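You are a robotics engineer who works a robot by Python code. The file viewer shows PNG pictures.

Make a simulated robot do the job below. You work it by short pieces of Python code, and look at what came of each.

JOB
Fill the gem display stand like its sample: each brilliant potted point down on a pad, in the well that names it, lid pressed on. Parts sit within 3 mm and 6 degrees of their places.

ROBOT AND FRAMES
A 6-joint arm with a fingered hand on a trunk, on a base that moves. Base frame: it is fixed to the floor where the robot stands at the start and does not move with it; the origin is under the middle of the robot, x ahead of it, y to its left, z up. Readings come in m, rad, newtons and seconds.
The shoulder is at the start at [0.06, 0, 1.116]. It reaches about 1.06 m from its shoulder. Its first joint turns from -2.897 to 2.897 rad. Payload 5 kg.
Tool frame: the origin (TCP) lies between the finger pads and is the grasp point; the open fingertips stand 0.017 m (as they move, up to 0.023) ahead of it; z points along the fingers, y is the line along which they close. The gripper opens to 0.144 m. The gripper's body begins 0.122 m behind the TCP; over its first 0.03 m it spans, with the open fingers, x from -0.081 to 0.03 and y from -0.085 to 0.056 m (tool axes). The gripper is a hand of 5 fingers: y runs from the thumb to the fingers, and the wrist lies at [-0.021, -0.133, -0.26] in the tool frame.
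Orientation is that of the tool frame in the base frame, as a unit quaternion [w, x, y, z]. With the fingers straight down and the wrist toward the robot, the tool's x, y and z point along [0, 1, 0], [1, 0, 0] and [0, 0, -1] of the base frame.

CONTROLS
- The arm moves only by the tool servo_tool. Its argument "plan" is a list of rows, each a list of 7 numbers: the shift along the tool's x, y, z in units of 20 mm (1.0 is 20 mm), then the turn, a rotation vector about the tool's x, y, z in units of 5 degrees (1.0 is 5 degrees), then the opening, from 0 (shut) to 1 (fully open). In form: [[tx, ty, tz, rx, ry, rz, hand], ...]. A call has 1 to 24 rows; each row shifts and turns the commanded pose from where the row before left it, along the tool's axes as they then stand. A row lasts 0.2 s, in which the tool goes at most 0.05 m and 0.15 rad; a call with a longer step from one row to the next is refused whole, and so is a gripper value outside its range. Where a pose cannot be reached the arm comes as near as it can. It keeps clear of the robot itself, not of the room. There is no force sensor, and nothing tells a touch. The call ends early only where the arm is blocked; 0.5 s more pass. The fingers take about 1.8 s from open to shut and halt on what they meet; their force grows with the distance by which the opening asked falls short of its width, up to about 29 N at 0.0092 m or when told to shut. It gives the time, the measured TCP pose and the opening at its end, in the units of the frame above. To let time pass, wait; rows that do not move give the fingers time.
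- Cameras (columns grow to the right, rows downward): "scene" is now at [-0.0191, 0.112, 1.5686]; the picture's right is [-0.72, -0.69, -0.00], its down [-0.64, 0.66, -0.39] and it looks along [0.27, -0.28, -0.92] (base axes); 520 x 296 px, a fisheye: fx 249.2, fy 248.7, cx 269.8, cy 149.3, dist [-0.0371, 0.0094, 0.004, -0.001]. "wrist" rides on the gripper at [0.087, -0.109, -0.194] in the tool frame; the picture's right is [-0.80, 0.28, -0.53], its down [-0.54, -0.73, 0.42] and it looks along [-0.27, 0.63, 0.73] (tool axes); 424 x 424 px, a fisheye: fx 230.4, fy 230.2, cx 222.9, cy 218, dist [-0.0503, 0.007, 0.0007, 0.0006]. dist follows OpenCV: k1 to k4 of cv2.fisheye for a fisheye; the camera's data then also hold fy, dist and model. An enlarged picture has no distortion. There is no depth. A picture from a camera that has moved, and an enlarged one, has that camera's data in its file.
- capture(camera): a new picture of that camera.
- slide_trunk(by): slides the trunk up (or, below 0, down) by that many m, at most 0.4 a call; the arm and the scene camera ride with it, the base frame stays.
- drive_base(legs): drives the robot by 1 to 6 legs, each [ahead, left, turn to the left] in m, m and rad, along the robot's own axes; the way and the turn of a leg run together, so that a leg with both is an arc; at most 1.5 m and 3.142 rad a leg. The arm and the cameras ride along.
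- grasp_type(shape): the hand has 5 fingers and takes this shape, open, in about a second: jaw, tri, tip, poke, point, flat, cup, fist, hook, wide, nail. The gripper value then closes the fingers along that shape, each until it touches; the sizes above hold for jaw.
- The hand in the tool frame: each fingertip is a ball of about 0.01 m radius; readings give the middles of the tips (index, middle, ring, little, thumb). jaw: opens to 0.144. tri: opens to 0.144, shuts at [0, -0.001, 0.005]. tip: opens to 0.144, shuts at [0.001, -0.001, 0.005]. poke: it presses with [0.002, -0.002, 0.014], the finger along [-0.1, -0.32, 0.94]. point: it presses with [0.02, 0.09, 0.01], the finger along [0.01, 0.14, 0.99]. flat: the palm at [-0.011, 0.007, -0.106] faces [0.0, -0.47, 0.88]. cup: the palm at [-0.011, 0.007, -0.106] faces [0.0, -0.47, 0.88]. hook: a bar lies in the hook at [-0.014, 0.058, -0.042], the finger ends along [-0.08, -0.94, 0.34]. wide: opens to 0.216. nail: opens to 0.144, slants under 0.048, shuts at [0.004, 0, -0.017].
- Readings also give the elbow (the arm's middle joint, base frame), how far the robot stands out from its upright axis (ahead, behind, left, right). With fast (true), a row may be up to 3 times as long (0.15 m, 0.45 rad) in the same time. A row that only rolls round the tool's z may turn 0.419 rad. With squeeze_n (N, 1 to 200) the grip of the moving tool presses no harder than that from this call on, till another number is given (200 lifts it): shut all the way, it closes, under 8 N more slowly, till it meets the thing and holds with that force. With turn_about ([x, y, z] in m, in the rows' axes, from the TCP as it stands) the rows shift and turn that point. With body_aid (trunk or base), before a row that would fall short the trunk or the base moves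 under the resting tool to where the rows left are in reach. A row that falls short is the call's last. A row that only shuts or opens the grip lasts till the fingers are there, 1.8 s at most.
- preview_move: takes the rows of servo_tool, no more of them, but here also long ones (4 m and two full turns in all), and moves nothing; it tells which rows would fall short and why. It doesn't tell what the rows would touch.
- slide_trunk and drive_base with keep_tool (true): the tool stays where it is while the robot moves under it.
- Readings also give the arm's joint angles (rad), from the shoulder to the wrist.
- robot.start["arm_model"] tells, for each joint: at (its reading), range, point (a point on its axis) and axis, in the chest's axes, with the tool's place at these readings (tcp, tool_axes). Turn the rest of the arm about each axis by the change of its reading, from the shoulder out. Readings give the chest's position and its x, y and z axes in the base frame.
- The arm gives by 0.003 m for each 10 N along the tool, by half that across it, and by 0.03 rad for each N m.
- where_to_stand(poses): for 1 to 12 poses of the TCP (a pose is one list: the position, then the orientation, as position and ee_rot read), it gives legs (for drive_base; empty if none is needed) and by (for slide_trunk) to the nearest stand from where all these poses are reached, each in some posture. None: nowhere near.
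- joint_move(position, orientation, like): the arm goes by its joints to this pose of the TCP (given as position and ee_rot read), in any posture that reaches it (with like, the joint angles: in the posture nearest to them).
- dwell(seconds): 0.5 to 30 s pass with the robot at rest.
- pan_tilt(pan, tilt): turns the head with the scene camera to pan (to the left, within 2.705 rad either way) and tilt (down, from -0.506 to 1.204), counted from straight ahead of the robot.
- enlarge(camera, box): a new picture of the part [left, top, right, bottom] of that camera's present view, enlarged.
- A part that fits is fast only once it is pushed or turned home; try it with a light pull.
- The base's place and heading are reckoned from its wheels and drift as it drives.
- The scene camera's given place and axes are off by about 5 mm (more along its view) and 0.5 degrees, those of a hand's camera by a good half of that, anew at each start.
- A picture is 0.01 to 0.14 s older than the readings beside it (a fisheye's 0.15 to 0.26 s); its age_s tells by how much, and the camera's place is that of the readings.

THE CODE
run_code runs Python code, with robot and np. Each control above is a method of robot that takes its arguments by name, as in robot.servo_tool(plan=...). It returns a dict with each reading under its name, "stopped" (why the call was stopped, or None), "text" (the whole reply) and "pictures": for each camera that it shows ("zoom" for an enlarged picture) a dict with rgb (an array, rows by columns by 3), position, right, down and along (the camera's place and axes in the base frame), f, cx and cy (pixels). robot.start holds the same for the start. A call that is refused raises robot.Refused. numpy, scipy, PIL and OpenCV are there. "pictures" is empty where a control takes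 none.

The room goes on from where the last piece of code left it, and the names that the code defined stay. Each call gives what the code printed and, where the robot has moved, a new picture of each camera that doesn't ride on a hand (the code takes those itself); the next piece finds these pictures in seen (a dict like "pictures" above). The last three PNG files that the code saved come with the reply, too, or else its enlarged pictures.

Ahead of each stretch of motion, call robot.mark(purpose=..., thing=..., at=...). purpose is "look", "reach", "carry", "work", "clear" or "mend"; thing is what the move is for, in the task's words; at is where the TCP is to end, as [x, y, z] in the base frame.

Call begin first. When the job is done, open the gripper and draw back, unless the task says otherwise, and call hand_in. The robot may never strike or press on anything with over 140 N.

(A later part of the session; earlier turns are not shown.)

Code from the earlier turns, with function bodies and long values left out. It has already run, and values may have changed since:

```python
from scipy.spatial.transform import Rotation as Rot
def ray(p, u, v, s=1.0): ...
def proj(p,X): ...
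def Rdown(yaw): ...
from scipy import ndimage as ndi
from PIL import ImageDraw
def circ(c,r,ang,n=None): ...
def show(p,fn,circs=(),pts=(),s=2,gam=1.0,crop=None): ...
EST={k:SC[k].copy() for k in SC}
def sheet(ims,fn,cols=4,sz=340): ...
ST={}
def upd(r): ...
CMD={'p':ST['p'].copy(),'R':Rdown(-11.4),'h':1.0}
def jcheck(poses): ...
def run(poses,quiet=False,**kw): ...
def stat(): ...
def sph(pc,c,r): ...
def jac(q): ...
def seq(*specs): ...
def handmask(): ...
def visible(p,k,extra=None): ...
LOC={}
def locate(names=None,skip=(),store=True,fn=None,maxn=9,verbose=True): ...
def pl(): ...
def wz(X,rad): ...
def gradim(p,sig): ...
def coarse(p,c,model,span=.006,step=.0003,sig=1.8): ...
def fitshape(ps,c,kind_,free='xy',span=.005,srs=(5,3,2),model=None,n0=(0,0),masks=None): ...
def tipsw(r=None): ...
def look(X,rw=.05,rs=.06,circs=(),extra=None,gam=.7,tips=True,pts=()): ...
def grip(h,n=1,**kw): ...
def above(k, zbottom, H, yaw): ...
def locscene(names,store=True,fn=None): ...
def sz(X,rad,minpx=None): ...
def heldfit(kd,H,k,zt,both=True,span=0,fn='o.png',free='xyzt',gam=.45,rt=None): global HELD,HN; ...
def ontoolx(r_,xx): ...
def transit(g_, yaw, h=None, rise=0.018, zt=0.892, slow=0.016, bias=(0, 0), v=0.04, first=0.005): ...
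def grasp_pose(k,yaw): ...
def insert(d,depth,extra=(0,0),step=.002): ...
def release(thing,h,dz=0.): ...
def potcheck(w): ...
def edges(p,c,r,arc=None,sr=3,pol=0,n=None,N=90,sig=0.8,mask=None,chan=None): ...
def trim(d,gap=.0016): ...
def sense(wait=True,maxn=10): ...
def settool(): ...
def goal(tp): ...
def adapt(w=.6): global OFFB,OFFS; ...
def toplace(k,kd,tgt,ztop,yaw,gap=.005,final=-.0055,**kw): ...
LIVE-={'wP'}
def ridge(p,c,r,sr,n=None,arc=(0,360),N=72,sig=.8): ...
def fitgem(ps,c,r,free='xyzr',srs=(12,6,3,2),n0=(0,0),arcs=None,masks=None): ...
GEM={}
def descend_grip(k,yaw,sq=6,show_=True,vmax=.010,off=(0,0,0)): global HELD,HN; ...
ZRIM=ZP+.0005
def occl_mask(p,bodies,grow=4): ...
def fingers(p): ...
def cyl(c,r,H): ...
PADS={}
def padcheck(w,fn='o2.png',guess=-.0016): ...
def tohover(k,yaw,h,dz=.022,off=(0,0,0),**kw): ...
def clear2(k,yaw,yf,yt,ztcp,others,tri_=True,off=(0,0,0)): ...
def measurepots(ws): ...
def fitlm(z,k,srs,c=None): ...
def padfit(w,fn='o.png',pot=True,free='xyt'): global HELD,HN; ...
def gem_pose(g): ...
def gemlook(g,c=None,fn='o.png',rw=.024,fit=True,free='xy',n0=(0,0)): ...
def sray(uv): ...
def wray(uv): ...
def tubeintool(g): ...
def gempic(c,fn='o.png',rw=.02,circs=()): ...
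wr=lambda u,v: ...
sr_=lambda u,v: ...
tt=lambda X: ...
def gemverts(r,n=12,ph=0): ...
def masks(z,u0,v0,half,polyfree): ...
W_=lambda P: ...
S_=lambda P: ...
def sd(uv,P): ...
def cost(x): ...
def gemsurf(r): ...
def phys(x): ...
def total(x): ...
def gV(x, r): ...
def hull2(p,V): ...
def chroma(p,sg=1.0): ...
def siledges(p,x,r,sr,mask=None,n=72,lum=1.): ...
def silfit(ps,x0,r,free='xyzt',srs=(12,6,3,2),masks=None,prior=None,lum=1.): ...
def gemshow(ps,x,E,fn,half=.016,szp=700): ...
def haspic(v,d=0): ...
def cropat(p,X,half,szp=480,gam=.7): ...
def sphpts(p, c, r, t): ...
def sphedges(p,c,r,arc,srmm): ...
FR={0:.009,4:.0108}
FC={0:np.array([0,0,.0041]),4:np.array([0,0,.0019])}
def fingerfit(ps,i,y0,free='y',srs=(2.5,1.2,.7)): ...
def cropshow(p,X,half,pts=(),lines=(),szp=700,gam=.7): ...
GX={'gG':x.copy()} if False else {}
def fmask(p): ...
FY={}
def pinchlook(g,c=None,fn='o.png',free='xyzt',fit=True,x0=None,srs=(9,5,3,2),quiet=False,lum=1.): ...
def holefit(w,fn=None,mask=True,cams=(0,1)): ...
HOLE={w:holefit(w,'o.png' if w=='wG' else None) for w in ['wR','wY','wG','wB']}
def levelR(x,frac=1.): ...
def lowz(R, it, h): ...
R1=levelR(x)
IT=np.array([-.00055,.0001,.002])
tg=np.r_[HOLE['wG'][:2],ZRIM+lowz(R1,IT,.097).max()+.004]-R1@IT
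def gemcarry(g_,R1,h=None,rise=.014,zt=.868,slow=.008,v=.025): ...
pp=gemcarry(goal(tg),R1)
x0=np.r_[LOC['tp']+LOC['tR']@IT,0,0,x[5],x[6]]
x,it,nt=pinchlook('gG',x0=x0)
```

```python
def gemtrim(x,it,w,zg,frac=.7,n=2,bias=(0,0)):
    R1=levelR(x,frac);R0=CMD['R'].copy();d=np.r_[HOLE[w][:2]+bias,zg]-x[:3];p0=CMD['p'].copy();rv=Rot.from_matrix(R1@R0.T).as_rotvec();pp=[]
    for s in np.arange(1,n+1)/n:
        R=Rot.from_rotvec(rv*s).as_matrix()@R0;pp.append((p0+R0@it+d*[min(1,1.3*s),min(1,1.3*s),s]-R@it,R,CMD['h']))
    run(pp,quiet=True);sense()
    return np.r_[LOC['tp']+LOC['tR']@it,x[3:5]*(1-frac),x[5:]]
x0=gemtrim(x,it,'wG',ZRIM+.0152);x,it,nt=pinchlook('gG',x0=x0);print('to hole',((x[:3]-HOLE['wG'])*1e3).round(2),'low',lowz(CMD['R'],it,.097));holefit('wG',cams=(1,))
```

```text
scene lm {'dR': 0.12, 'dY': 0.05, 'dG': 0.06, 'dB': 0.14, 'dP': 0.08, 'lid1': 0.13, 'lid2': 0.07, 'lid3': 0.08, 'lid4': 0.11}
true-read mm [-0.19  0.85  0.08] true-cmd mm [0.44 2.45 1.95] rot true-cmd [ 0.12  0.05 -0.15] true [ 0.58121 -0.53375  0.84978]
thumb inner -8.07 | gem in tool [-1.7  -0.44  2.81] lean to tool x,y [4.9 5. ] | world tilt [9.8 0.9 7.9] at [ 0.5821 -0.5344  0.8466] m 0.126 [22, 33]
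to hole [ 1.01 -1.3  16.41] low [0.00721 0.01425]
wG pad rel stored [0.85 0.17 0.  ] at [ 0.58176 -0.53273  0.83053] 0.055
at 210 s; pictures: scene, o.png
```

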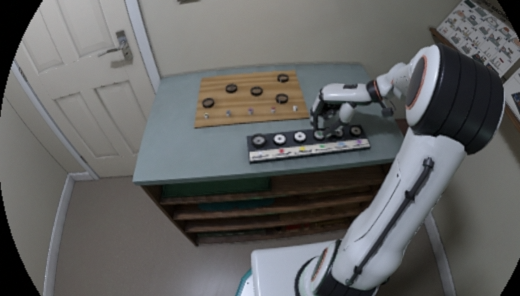

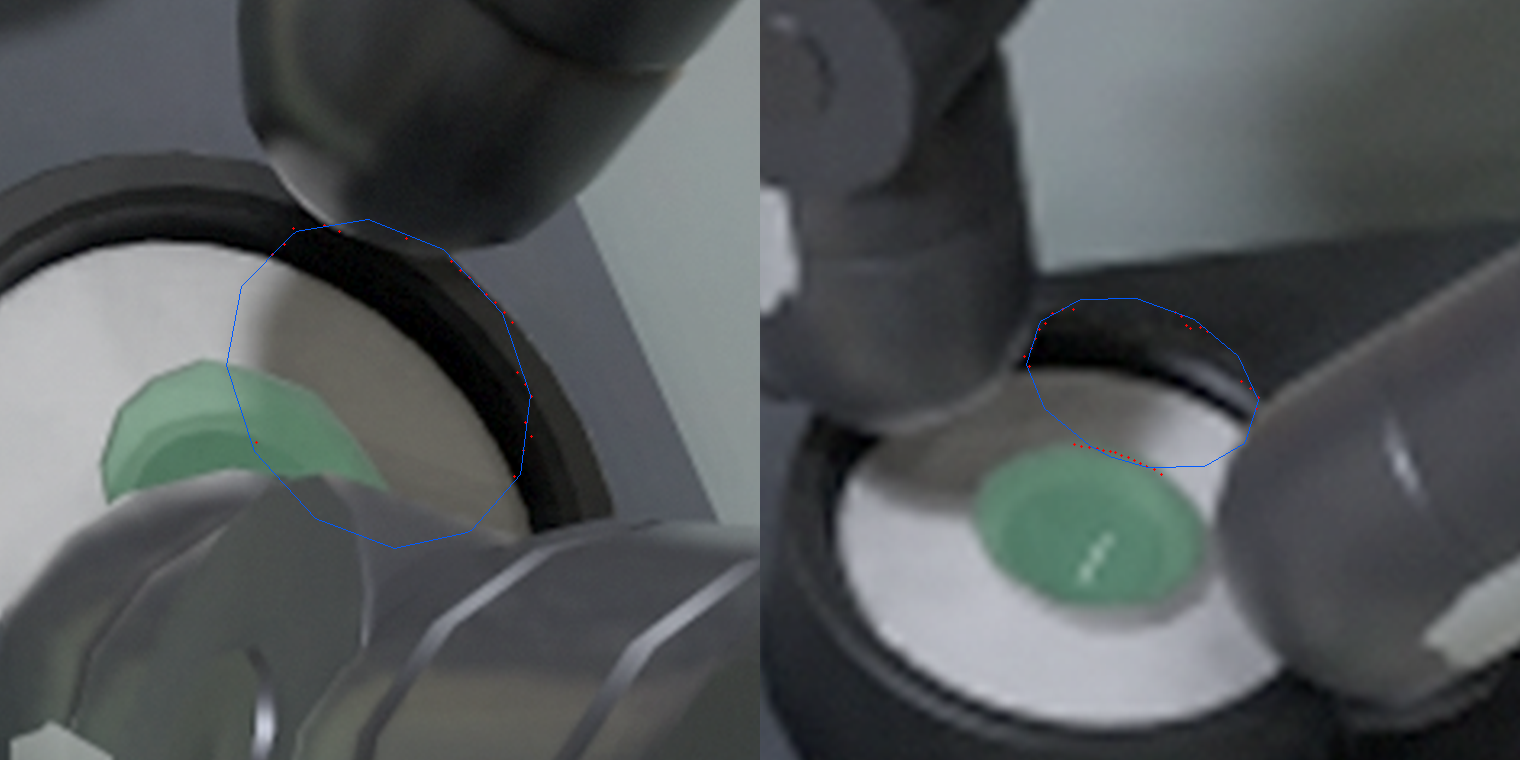

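```python
def seatlook(g,fn='o.png',x0=None,free='xyzt',cams=(0,1),mask=True,lum=.3,rw=.016):
    w='w'+g[1];r=GX[g][6]
    x0=np.r_[HOLE[w][:2],HOLE[w][2]+(r-.00545)*.86+.0006,0,0,0,r] if x0 is None else x0
    c=x0[:3];ps=[wz(c,rw),sz(c,.02,minpx=30)];ps=[ps[j] for j in cams]
    mk=[occl_mask(p,fmask(p),3) for p in ps] if mask else None
    x,E,m=silfit(ps,x0,r,free=free,masks=mk,srs=(12,6,3,2),lum=lum)
    print(g,'rel hole',((x[:3]-HOLE[w])*1e3).round(2),'tilt',np.degrees(x[3:5]).round(1),'=',np.degrees(np.hypot(*x[3:5])).round(1),'m',round(m,3),[len(e) for e in E])
    if fn:sheet([cropshow(p,x[:3],.016,pts=[E[j]],lines=[np.vstack([hull2(p,gV(x,x[6]))[0]]*2)],szp=700) for j,p in enumerate(ps)],fn,len(ps),700)
    return x
xs=seatlook('gG')
# thumb against the rim
P=np.r_[EST['potwG'][:2],ZRIM];rim=np.vstack([circ(P,r_,np.linspace(0,6.283,200)) for r_ in(.017,.0185,.0195)])
for i in(0,4):
    c=LOC['tp']+LOC['tR']@(FC[i]+[0,FY[i],0]);print(i,'clear',round((np.linalg.norm(rim-c,axis=1).min()-FR[i])*1e3,2))
c=LOC['tp']+LOC['tR']@(FC[4]+[0,FY[4],.008]);z=sz(c,.02,minpx=24);cropshow(z,c,.025,lines=[proj(z,circ(P,.0199,np.linspace(0,6.283,90))),sphpts(z,LOC['tp']+LOC['tR']@(FC[4]+[0,FY[4],0]),FR[4],np.arange(0,361,6.))],szp=900,gam=.45).save('o2.png');stat()
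```

```text
gG rel hole [ 0.84 -0.    2.42] tilt [4.4 6. ] = 7.5 m 0.086 [33, 67]
0 clear 7.75
4 clear 1.2
t 210.5 pos [ 0.5814 -0.5346  0.8497] err mm [0.6 1.6 1.9] rot err deg [ 0.14  0.16 -0.01] w 0.0147 J [0.55, 0.241, 0.0, 1.963, 0.445, 1.538, -2.334] chest z 0.9457
  tips [[0.0013, 0.0166, 0.0064], [-0.0114, -0.0047, -0.0679], [-0.0352, -0.011, -0.0774], [-0.052, -0.0113, -0.0877], [-0.0004, -0.0192, 0.0041]]
at 210 s; pictures: o.png, o2.png
```

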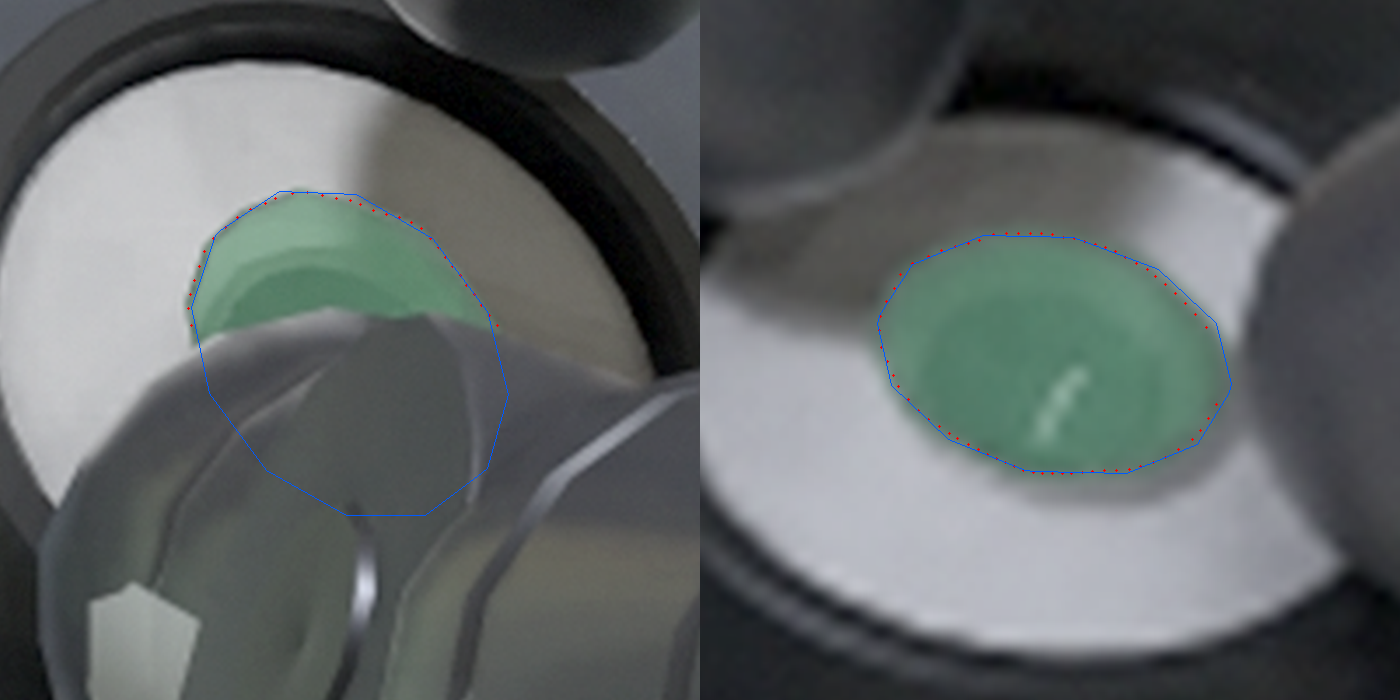

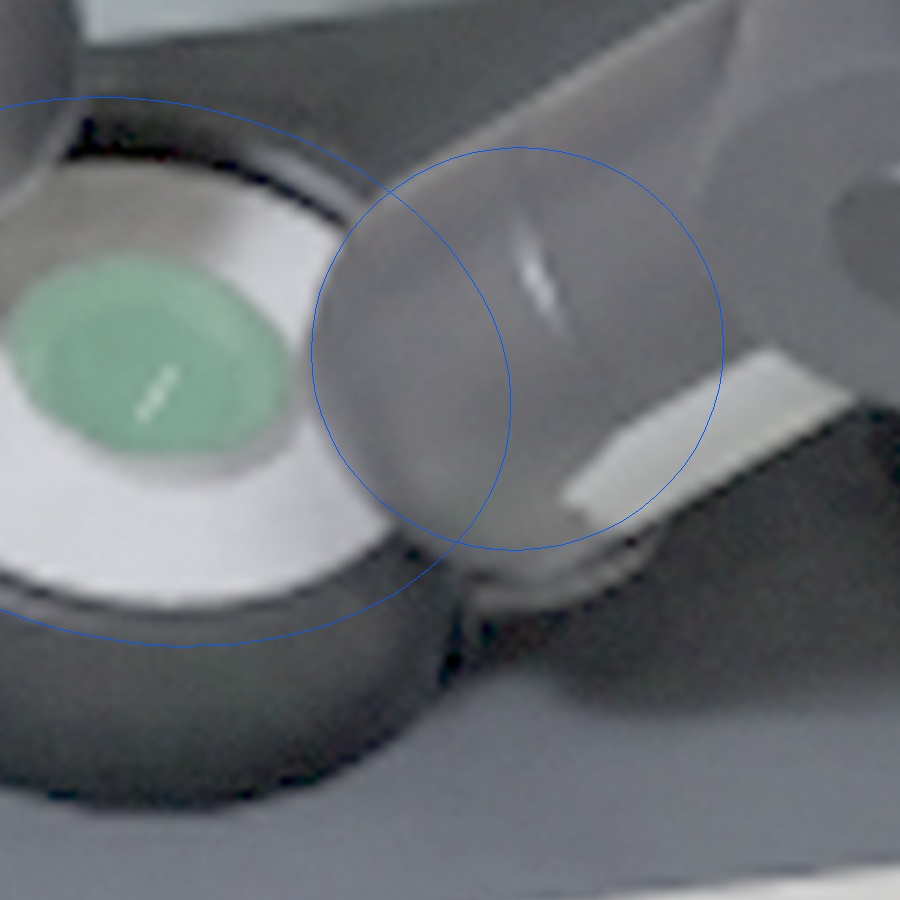

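```python
cth=LOC['tp']+LOC['tR']@(FC[4]+[0,FY[4],0]);cn=cth+LOC['tR']@[0,-.006,.008]
zwn=wz(cn,.02);zsn=sz(cn,.02,minpx=24)
ims=[cropshow(zwn,cn,.018,gam=.45,lines=[sphpts(zwn,cth,FR[4],np.arange(0,361,6.))]),cropshow(zsn,cn,.018,gam=.45,lines=[sphpts(zsn,cth,FR[4],np.arange(0,361,6.))])]
sheet(ims,'o.png',2,700)
def cropray(p,X,half,u_,v_,szp=700):
    k=p['f']/np.linalg.norm(p['position']-X);u,v=proj(p,X)[0];s=szp/(2*half*k);return ray(p,u*s-szp/2+u_,v*s-szp/2+v_,s)
```

```text
at 210 s; pictures: o.png
```

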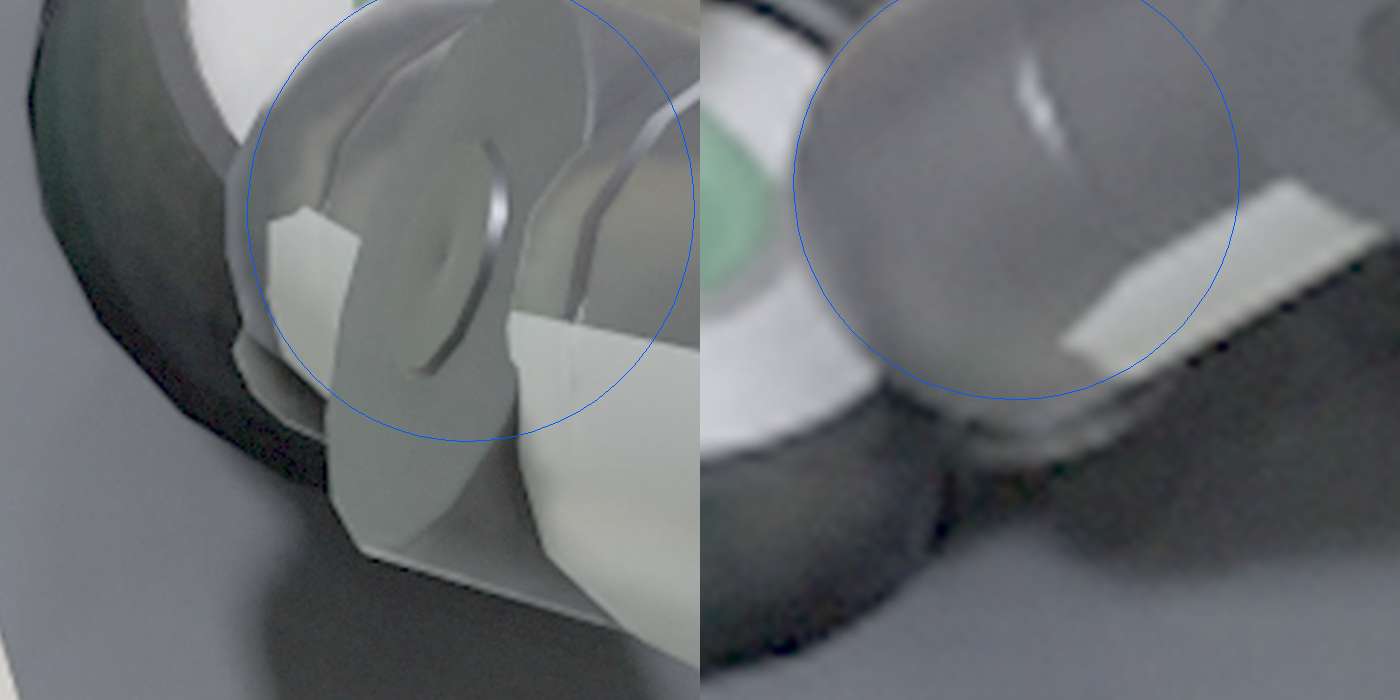

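```python
def tri2(a,b):
    A=np.zeros((3,3));B=np.zeros(3)
    for o,d in(a,b):M=np.eye(3)-np.outer(d,d);A+=M;B+=M@o
    X=np.linalg.solve(A,B);return X,np.linalg.norm(np.cross(X-a[0],a[1]))
for pa,pb in(((234,348),(265,453)),((240,335),(262,450)),((250,385),(330,465))):
    X,e=tri2(cropray(zwn,cn,.018,*pa),cropray(zsn,cn,.018,*pb));print('tool',(LOC['tR'].T@(X-LOC['tp'])*1e3).round(1),'rel ball',(LOC['tR'].T@(X-cth)*1e3).round(1),'radius from pot',np.linalg.norm(X[:2]-EST['potwG'][:2]).round(4),'above rim',round((X[2]-ZRIM)*1e3,1),'err',round(e*1e3,2))
```

```text
tool [  2.8 -24.3  16.3] rel ball [ 2.8 -5.4 14.4] radius from pot 0.0227 above rim -2.2 err 0.76
tool [  3.  -23.9  15.9] rel ball [ 3. -5. 14.] radius from pot 0.0225 above rim -1.8 err 0.55
tool [  2.3 -26.8  14.9] rel ball [ 2.3 -7.9 13. ] radius from pot 0.0252 above rim -1.5 err 0.05
at 210 s; pictures: none, as the robot has not moved
```

```python
GOFF=np.array([-.0003,-.0004,.0027])
for g in ['gR','gP','gY','gB']:
    c=EST[g];ps=[wz(c,.018),sz(c,.02,minpx=40)];x,E,m=silfit(ps,np.r_[c,0,0],GEM[g][5],free='xyzr');GX[g]=x
    print(g,'rel tube',((x[:3]-EST['t'+g[1]])*1e3).round(2),'phase',np.degrees(x[5]).round(1),'r',round(x[6]*1e3,2),round(m,3))
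def togem(g,rise=.016,zt=.872):
    tg=np.r_[EST['t'+g[1]][:2],GX[g][2]]-Rdown(45)@GOFF;h=(2*GX[g][6]+.0075)/.144
    robot.mark(purpose='reach',thing=GN[g],at=tg.tolist());g_=goal(tg)
    p0=CMD['p'].copy();p1=p0+[0,0,rise];p4=g_+[0,0,.022];d=(p4-p1)*[1,1,0];L=np.linalg.norm(d);u=d/L;k=min(.02,L*.15);zt=max(zt,p1[2]+.004)
    pp=seq(([p1],dict(v=.008,vstart=.004,vend=.008,acc=.003)),
           ([np.r_[(p1+u*k)[:2],zt],np.r_[(p4-u*k)[:2],zt],p4],dict(R1=Rdown(45),h1=h,v=.036,vstart=.012,vend=.007,acc=.008,blend=.03,rspan=(.05,.85),hspan=(.05,.3))),
           ([g_],dict(v=.0055,vstart=.0055,vend=.0025,acc=.001)))
    jcheck(pp);print(len(pp),'rows');run(pp,squeeze_n=6);sense();adapt();LIVE.discard('t'+g[1])
    return pinchlook(g,free='xyzt')
GN={'gR':'garnet brilliant','gY':'citrine brilliant','gG':'tourmaline brilliant','gB':'topaz brilliant','gP':'amethyst brilliant'}
x,it,nt=togem('gR')
HOLE['wG']=holefit('wG');xs=seatlook('gG','o2.png')
```

```text
gR rel tube [-0.27  0.31  3.34] phase 13.1 r 7.07 0.079
gP rel tube [0.22 0.15 4.78] phase -6.1 r 9.32 0.092
gY rel tube [-0.08 -0.18  4.46] phase 18.3 r 8.64 0.114
gB rel tube [0.28 0.08 3.84] phase 18.9 r 8.25 0.086
ik err 0.0 min|J6| 1.0 max step 0.11 end [ 0.1   0.34  0.    1.77  0.51  1.   -1.82]
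18 rows
t 214.3 pos [ 0.7426 -0.4313  0.8295] err mm [1.6 2.3 1.6] rot err deg [ 0.19  0.17 -0.18] w 0.0207 J [0.093, 0.339, 0.0, 1.77, 0.511, 1.002, -1.813] chest z 0.9455
  tips [[0.0012, 0.0192, 0.0062], [-0.0114, -0.0047, -0.0679], [-0.0352, -0.011, -0.0774], [-0.052, -0.0113, -0.0877], [0.0004, -0.0221, 0.0044]]
scene lm {'dR': 0.11, 'dY': 0.04, 'dG': 0.04, 'dB': 0.14, 'lid1': 0.02, 'lid2': 0.01, 'lid3': 0.11, 'lid4': 0.04}
true-read mm [-0.73  0.14 -0.86] true-cmd mm [0.88 2.68 0.67] rot true-cmd [ 0.18 -0.02 -0.3 ] true [ 0.74187 -0.43096  0.82854]
thumb inner -11.40 | gem in tool [ 0.36 -0.85  1.49] lean to tool x,y [ 0.6 -5.2] | world tilt [ 3.4 -4.2 -5.4] at [ 0.741  -0.4313  0.8271] m 0.108 [57, 67]
wG pad rel stored [ 1.19  0.23 -0.31] at [ 0.5821  -0.53267  0.83022] 0.053
gG rel hole [-0.19  0.09  2.79] tilt [4.1 7.3] = 8.4 m 0.132 [63, 72]
at 215 s; pictures: scene, o.png, o2.png
```

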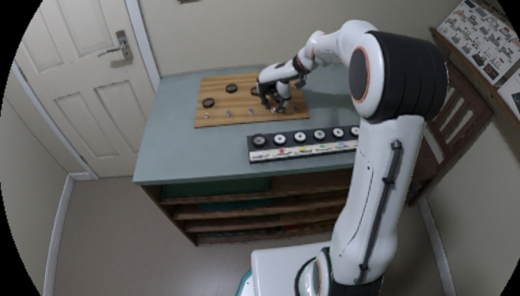

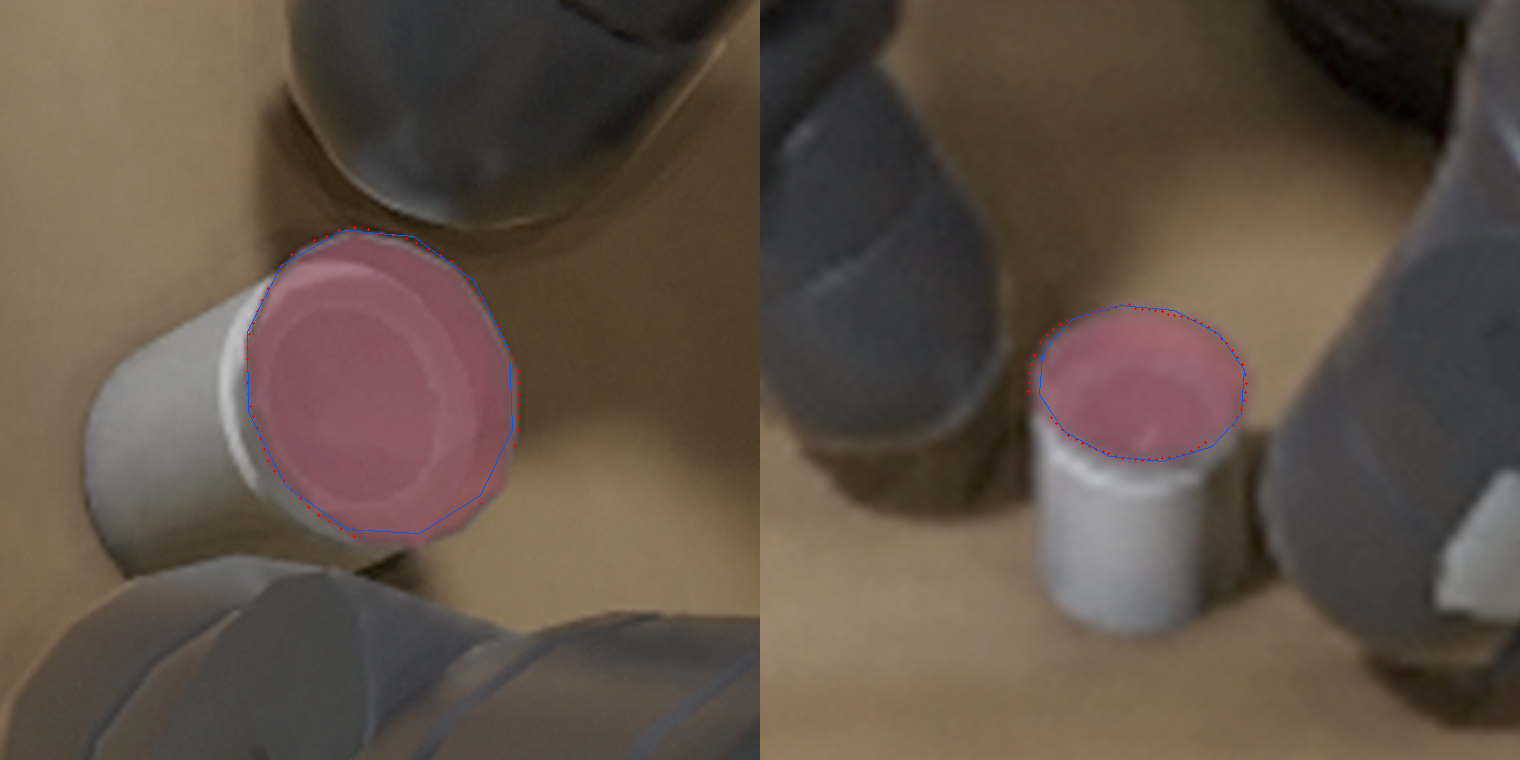

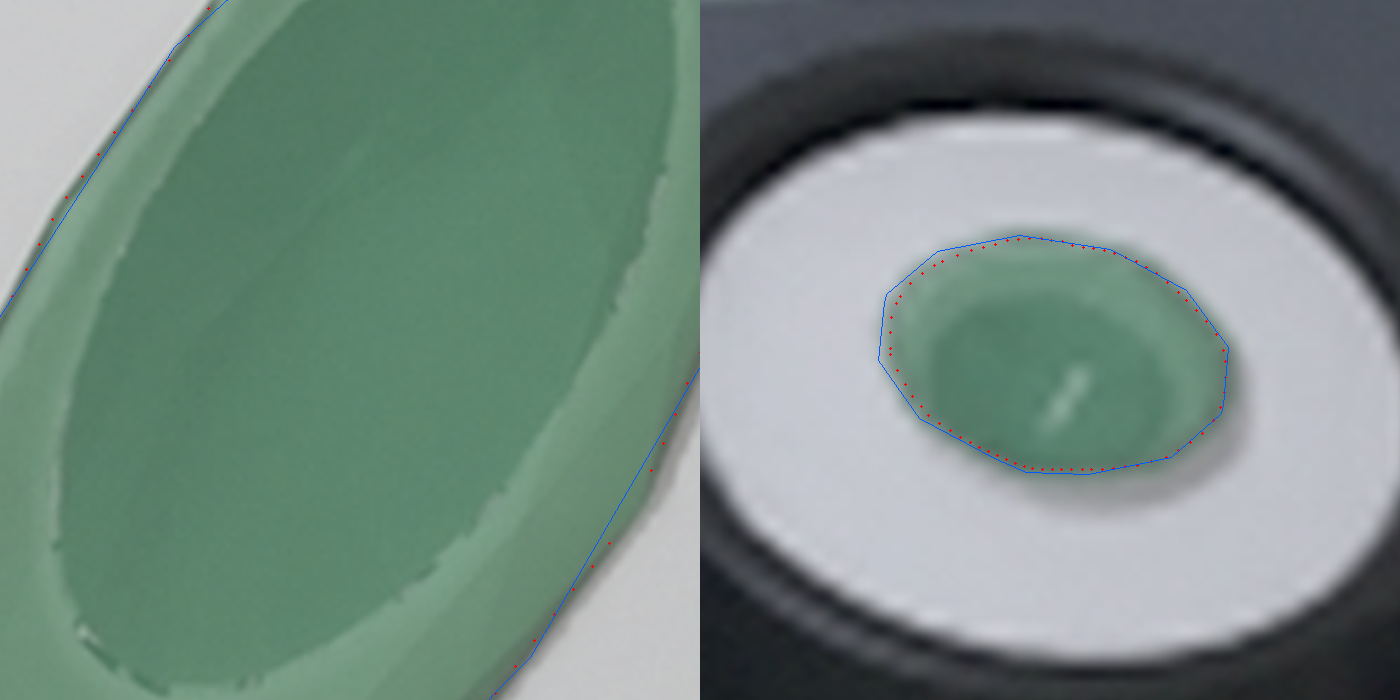

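```python
def cropshow(p,X,half,pts=(),lines=(),szp=700,gam=.7):
    u,v=proj(p,X)[0];k=np.abs(sph(p,X,.005)-[u,v]).max()/.005;s=szp/(2*half*k);im=show(p,None,pts=[e for e in pts if len(e)],s=s,gam=gam);d=ImageDraw.Draw(im)
    for P in lines:d.line([tuple(q) for q in (P+.5)*s-.5],fill=(0,90,255),width=1)
    return im.crop((u*s-szp/2,v*s-szp/2,u*s+szp/2,v*s+szp/2))
def ontube(g):
    x0=GX[g].copy();x0[3:5]=0;x0[6]=max(x0[6],GEM[g][5]*1.01)
    x,it,nt=pinchlook(g,x0=x0,free='xyzr',srs=(9,5,3,2,2));GX[g]=x;print('r',round(x[6]*1e3,2),'rel tube',((x[:3]-EST['t'+g[1]])*1e3).round(2))
    pinchlook(g,x0=x,free='xyzt',fn=None);return x,it
x,it=ontube('gR')
```

```text
thumb inner -11.41 | gem in tool [-0.11 -0.56  2.08] lean to tool x,y [0.1 0.1] | world tilt [ 0.   0.  24.1] at [ 0.7415 -0.4314  0.8265] m 0.12 [71, 66]
r 7.42 rel tube [-0.1   0.17  3.17]
thumb inner -11.40 | gem in tool [-0.06 -0.62  2.  ] lean to tool x,y [-2.  -2.1] | world tilt [ 3.1 -0.1 -2. ] at [ 0.7415 -0.4314  0.8265] m 0.105 [71, 69]
at 215 s; pictures: o.png
```

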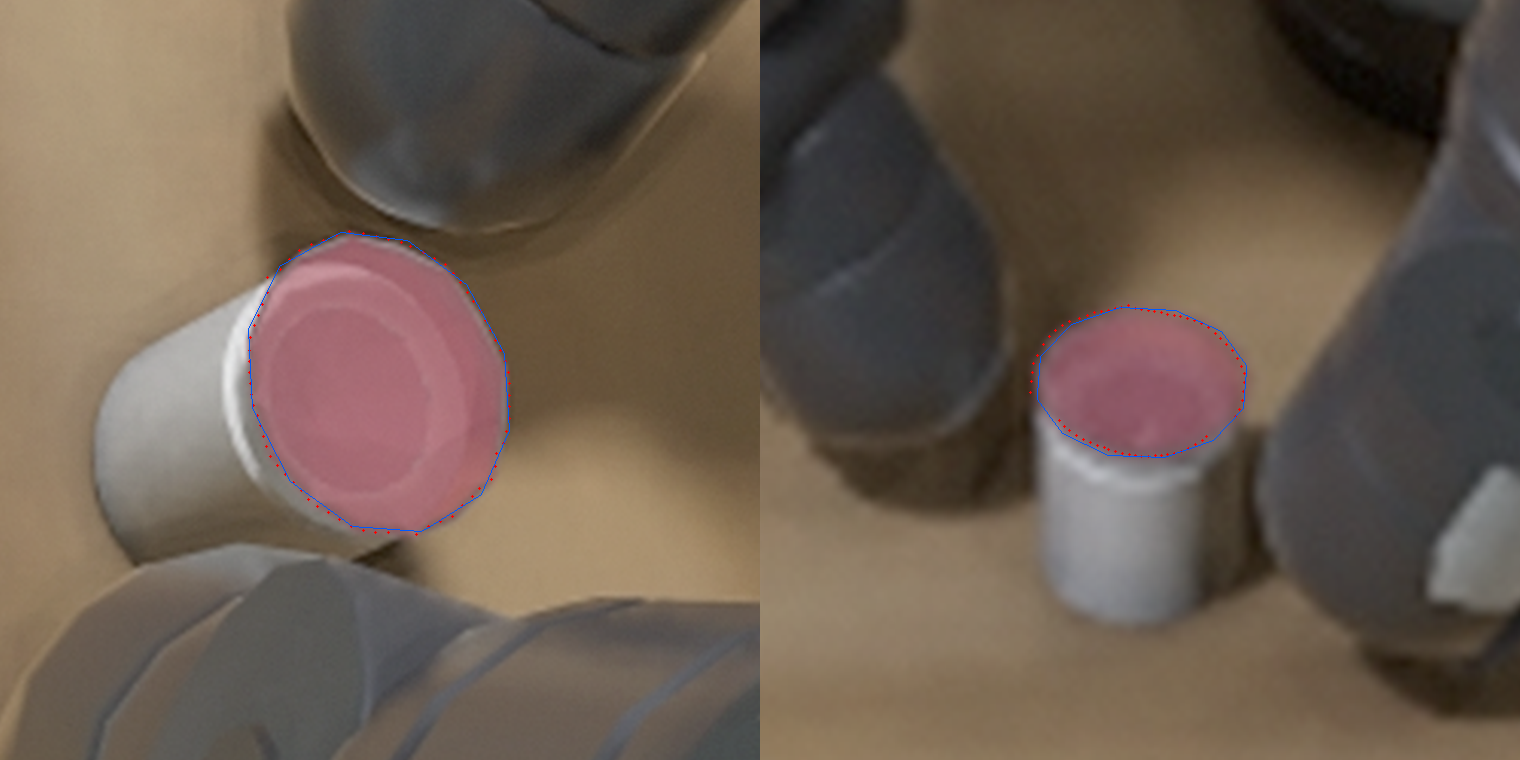

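```python
GOFF=np.array([-.0004,0,.0026])
def gempinch(g,it,under=.0019,lift=.003):
    h=(2*.983*GX[g][6]-under)/.144;p1=CMD['p']+CMD['R']@(it-GOFF);R=CMD['R'];h0=CMD['h']
    run([(p1,R,h0),(p1,R,h),(p1,R,h),(p1,R,h)],squeeze_n=1,quiet=True)
    robot.mark(purpose='carry',thing=GN[g],at=[*HOLE.get('w'+g[1],PADS['w'+g[1]])[:2],ZRIM+.016])
    run([(p1+[0,0,lift/2],R,h),(p1+[0,0,lift],R,h)]);sense()
    x0=GX[g].copy();x0[:3]=LOC['tp']+LOC['tR']@GOFF
    x,it,nt=pinchlook(g,x0=x0);print('h',round(h,4),'gem rose',round((x[2]-GX[g][2])*1e3,2));return x,it
x,it=gempinch('gR',it)
```

```text
t 217.2 pos [ 0.7409 -0.4316  0.8317] err mm [0.5 2.2 0.3] rot err deg [ 0.19  0.17 -0.18] w 0.0112 J [0.093, 0.333, 0.0, 1.77, 0.508, 1.007, -1.812] chest z 0.9455
  tips [[0.0012, 0.0161, 0.0052], [-0.0114, -0.0047, -0.0679], [-0.0352, -0.011, -0.0774], [-0.0521, -0.0124, -0.0885], [-0.0004, -0.0181, 0.0056]]
scene lm {'dR': 0.11, 'dY': 0.04, 'dG': 0.0, 'dB': 0.19, 'lid1': 0.02, 'lid2': 0.05, 'lid3': 0.05, 'lid4': 0.28}
true-read mm [ 0.   -0.03  0.13] true-cmd mm [0.52 2.3  0.45] rot true-cmd [ 0.2  -0.05 -0.29] true [ 0.7409  -0.43153  0.83183]
thumb inner -7.92 | gem in tool [-0.97 -0.39  2.61] lean to tool x,y [3.2 2.7] | world tilt [-4.  -0.4 -1.9] at [ 0.7413 -0.4325  0.8292] m 0.116 [53, 59]
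h 0.0881 gem rose 2.77
at 218 s; pictures: scene, o.png
```

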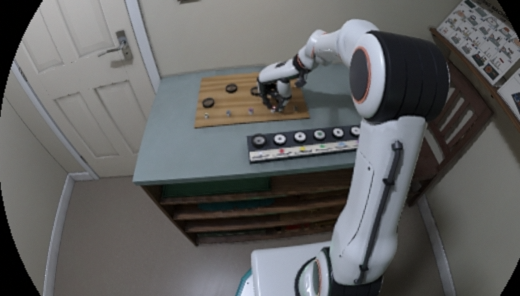

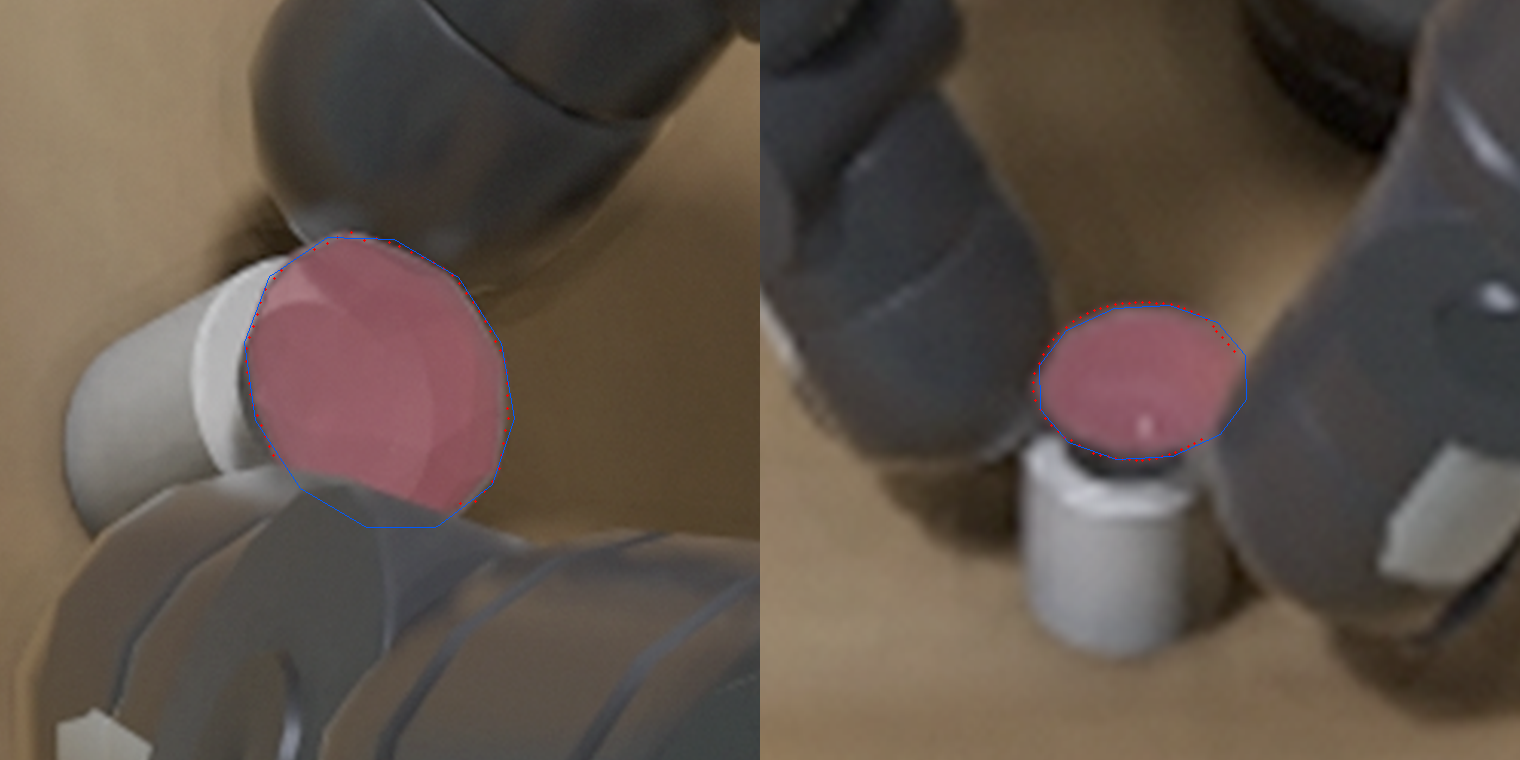

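```python
def lowz(R,it,h):
    gap=.144*h+.0006;ci=FC[0]+[0,gap/2+FR[0],0];ct=FC[4]+[0,-.0006-gap/2-FR[4],0]
    return np.array([-(R@(ci-it))[2]+.0102,max(-(R@(ct-it))[2]+.0112,-(R@(ct+[0,-.003,.0128]-it))[2])])
def gemto(g,x,it,frac=.7,hov=.0035):
    w='w'+g[1];R1=levelR(x,frac);zg=ZRIM+lowz(R1,it,CMD['h']).max()+hov;tg=np.r_[HOLE[w][:2],zg]-R1@it
    pp=gemcarry(goal(tg),R1,rise=.012,v=.028);jcheck(pp);print(len(pp),'rows');run(pp);sense();adapt()
    x0=np.r_[LOC['tp']+LOC['tR']@it,x[3:5]*(1-frac),x[5:]];x,it,nt=pinchlook(g,x0=x0,lum=.4)
    hh=holefit(w,cams=(1,));print('to hole',((x[:3]-HOLE[w])*1e3).round(2),'finger clearance',((x[2]-ZRIM-lowz(CMD['R'],it,CMD['h']))*1e3).round(1));return x,it
HOLE['wR']=(HOLE['wR']+holefit('wR'))/2
x,it=gemto('gR',x,it)
```

```text
wR pad rel stored [-0.28  0.12  0.41] at [ 0.60117 -0.40718  0.8303 ] 0.077
ik err 0.0 min|J6| 1.01 max step 0.08 end [ 0.17 -0.03  0.    2.19  0.56  1.06 -1.94]
16 rows
t 221.2 pos [ 0.601  -0.4069  0.8519] err mm [0.9 2.2 1.8] rot err deg [-0.08  0.08 -0.18] w 0.0149 J [0.164, -0.033, 0.0, 2.189, 0.555, 1.052, -1.929] chest z 0.9455
  tips [[0.0012, 0.0161, 0.0052], [-0.0128, -0.0047, -0.0691], [-0.0357, -0.0101, -0.0813], [-0.0524, -0.0122, -0.0886], [0.0001, -0.0184, 0.0041]]
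scene lm {'dR': 0.12, 'dY': 0.04, 'dG': 0.06, 'dB': 0.11, 'dP': 0.07, 'lid1': 0.06, 'lid2': 0.02, 'lid3': 0.05}
true-read mm [-0.37 -0.01 -0.71] true-cmd mm [0.6  2.09 1.44] rot true-cmd [-0.13  0.09 -0.23] true [ 0.60073 -0.40701  0.85149]
thumb inner -7.96 | gem in tool [-0.97 -0.46  2.43] lean to tool x,y [3.3 1.5] | world tilt [-0.7 -1.  23.4] at [ 0.6011 -0.4079  0.849 ] m 0.095 [48, 64]
wR pad rel stored [ 0.11 -0.05  0.  ] at [ 0.60156 -0.40735  0.8299 ] 0.08
to hole [-0.15 -0.7  18.78] finger clearance [5.4 3.9]
at 222 s; pictures: scene, o.png
```

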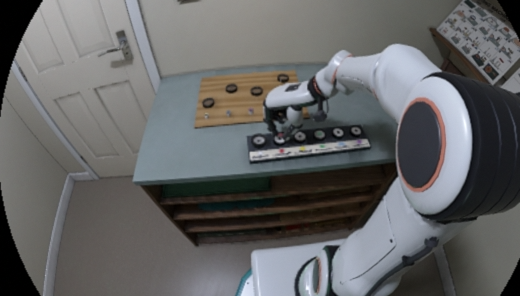

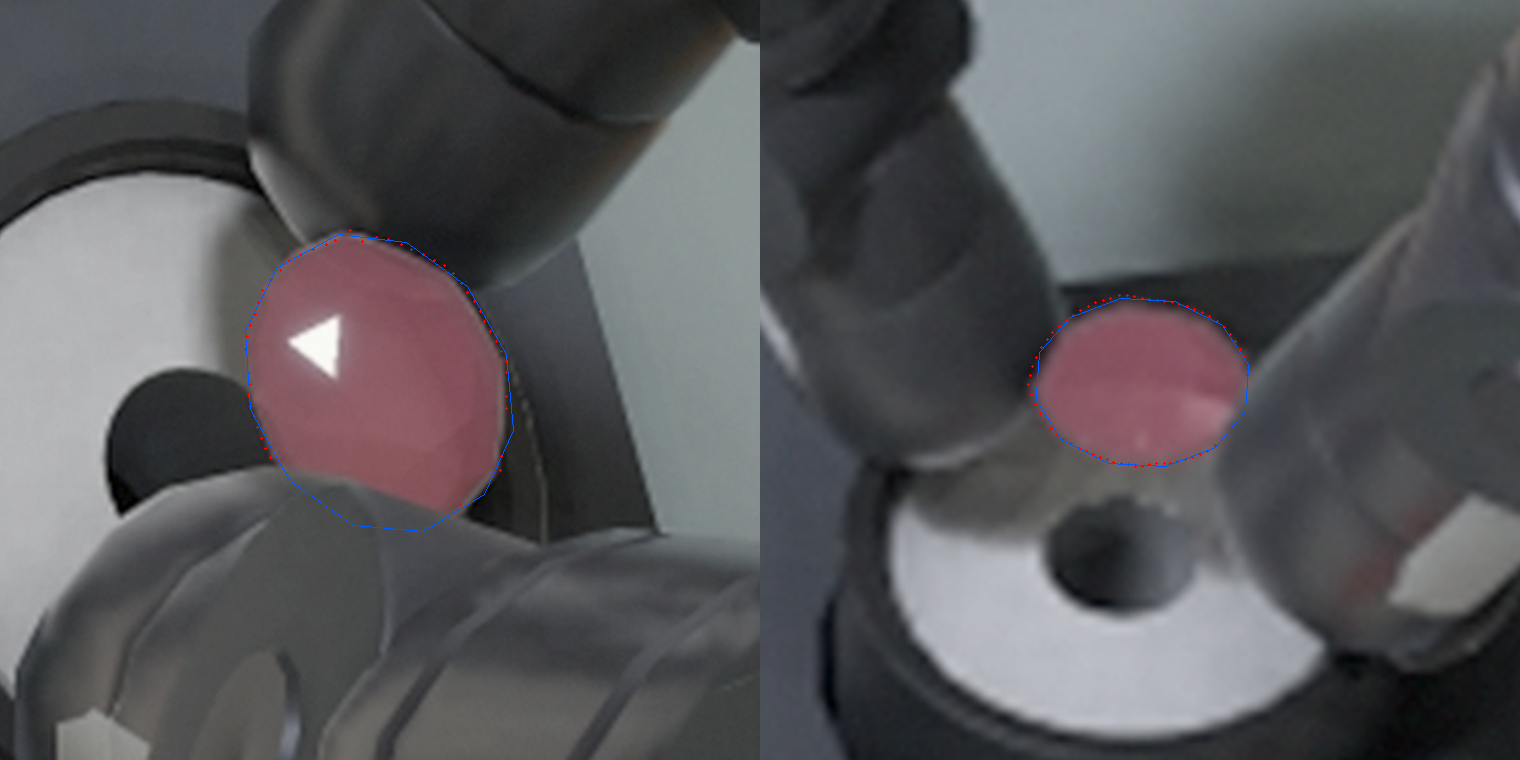

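```python
def gemdown(g,x,it,frac=.5,clear=.0011):
    w='w'+g[1];zg=ZRIM+lowz(levelR(x,frac),it,CMD['h']).max()+clear
    x0=gemtrim(x,it,w,zg,frac=frac);x,it,nt=pinchlook(g,x0=x0,lum=.4)
    print('to hole',((x[:3]-HOLE[w])*1e3).round(2),'finger clearance',((x[2]-ZRIM-lowz(CMD['R'],it,CMD['h']))*1e3).round(1));return x,it
x,it=gemdown('gR',x,it)
```

```text
scene lm {'dR': 0.12, 'dY': 0.03, 'dG': 0.06, 'dB': 0.11, 'dP': 0.07, 'lid1': 0.06, 'lid2': 0.02, 'lid3': 0.05}
true-read mm [ 1.4   0.7  -0.32] true-cmd mm [0.71 2.22 1.23] rot true-cmd [ 0.2  -0.07 -0.21] true [ 0.601   -0.4062   0.84848]
thumb inner -8.50 | gem in tool [-1.16 -0.47  2.89] lean to tool x,y [ 4.8 -0. ] | world tilt [-0.  -2.8 33. ] at [ 0.6015 -0.4072  0.8455] m 0.121 [54, 65]
to hole [ 0.24  0.02 15.3 ] finger clearance [2.4 0.9]
at 223 s; pictures: scene, o.png
```

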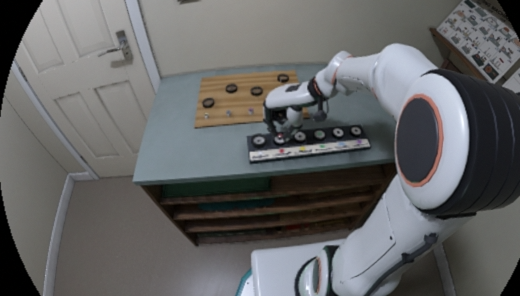

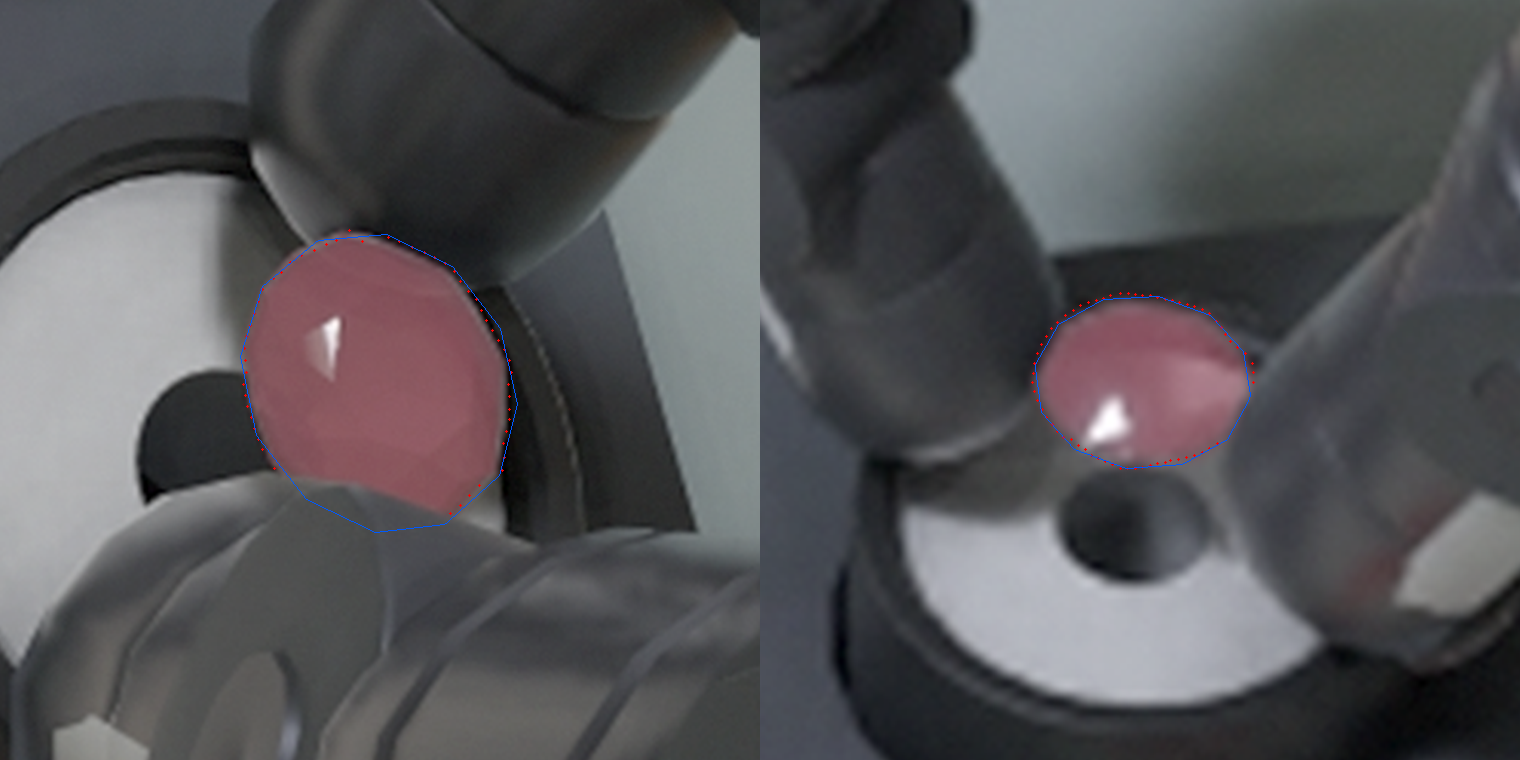

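```python
def gemrelease(g,h=.2):
    robot.mark(purpose='clear',thing=GN[g],at=LOC['tp'].tolist())
    grip(h,n=2,squeeze_n=10,quiet=True);sense(wait=False)
    gap=.144*h+.0006;FY[0]=gap/2+FR[0];FY[4]=-.0005-gap/2-FR[4]
    return seatlook(g)
xs=gemrelease('gR')
```

```text
scene lm {'dR': 0.12, 'dY': 0.04, 'dG': 0.06, 'dB': 0.11, 'dP': 0.07, 'lid1': 0.07, 'lid2': 0.02, 'lid3': 0.05}
true-read mm [ 1.36  0.74 -0.29] true-cmd mm [0.67 2.26 1.26] rot true-cmd [ 0.19 -0.09 -0.21] true [ 0.60096 -0.40616  0.84851]
gR rel hole [-0.37  0.19  2.07] tilt [5.5 7.9] = 9.6 m 0.105 [65, 72]
at 224 s; pictures: scene, o.png
```

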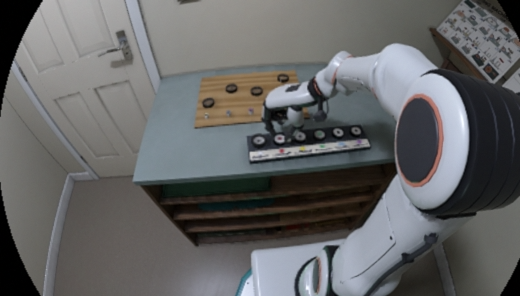

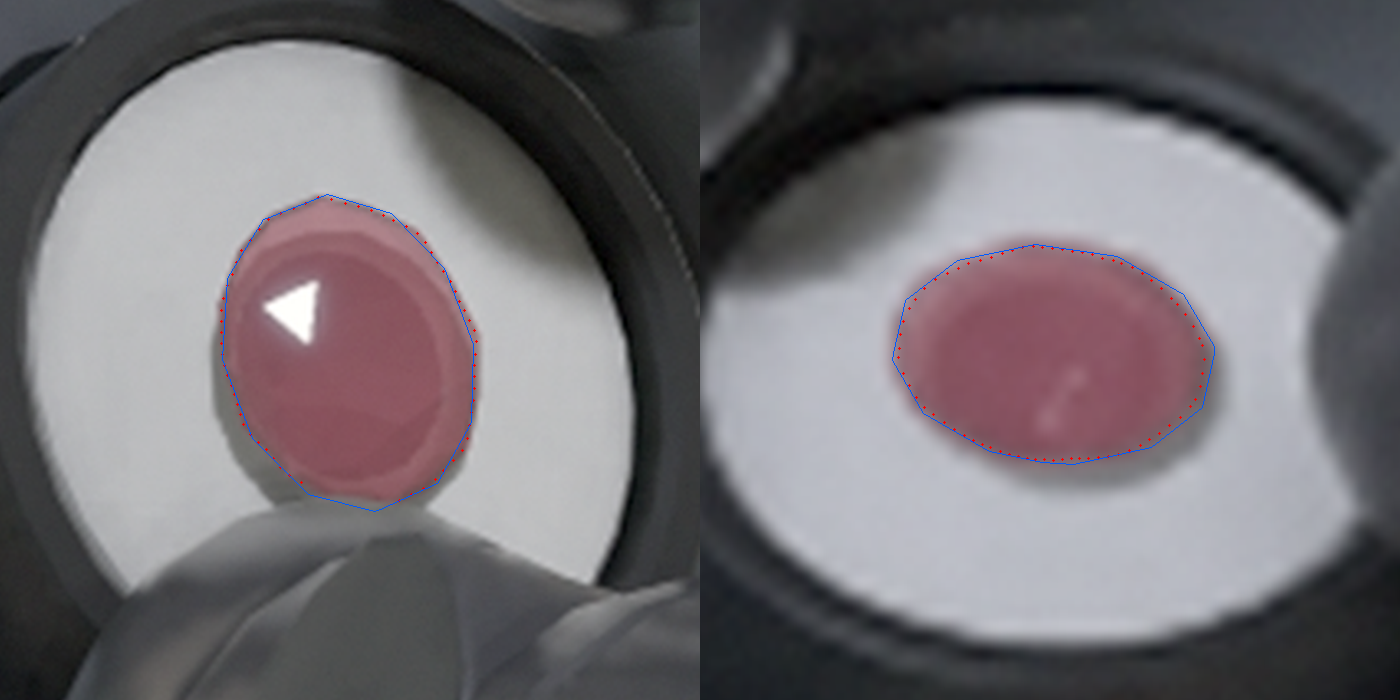

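```python
EDGEMODE={'m':'log'}
def chroma(p,sg=1.0):
    a=ndi.gaussian_filter(p['rgb'].astype(float),(sg,sg,0))
    if EDGEMODE['m']=='rgb':return a/255*1.5
    if EDGEMODE['m']=='opp':return np.dstack([(a[...,0]-a[...,1])/1.414,(a[...,0]+a[...,1]-2*a[...,2])/2.449,a.mean(2)*.25])/100
    L=np.log(a+6);return np.dstack([(L[...,0]-L[...,1])/1.414,(L[...,0]+L[...,1]-2*L[...,2])/2.449,L.mean(2)*.25])
for md,lum in(('log',.3),('opp',1.),('rgb',1.)):
    EDGEMODE['m']=md
    for fr in('xyzt','xyztr'):
        print(md,fr,end=' ');xs=seatlook('gR',fn=md+'.png' if fr=='xyztr' and md!='log' else None,free=fr,lum=lum,rw=.012);print('   r',xs[6].round(5))
z=wz(xs[:3],.010);cropshow(z,xs[:3],.0095,szp=1100,gam=.8).save('o.png')
```

```text
log xyzt gR rel hole [-0.36  0.18  2.04] tilt [5.5 7.9] = 9.7 m 0.106 [65, 72]
   r 0.00742
log xyztr gR rel hole [-0.33  0.21  2.  ] tilt [5.3 6.7] = 8.6 m 0.099 [66, 72]
   r 0.00731
opp xyzt gR rel hole [-0.18  0.27  1.89] tilt [3.4 6.3] = 7.2 m 0.07 [65, 72]
   r 0.00742
opp xyztr gR rel hole [-0.18  0.29  1.89] tilt [3.2 5.5] = 6.3 m 0.066 [65, 72]
   r 0.00735
rgb xyzt gR rel hole [-0.32 -0.29  1.1 ] tilt [ 8.  -2.6] = 8.5 m 0.102 [50, 72]
   r 0.00742
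rgb xyztr gR rel hole [-0.19 -0.17  1.02] tilt [9.2 2.8] = 9.7 m 0.09 [58, 72]
   r 0.00783
at 224 s; pictures: opp.png, rgb.png, o.png
```

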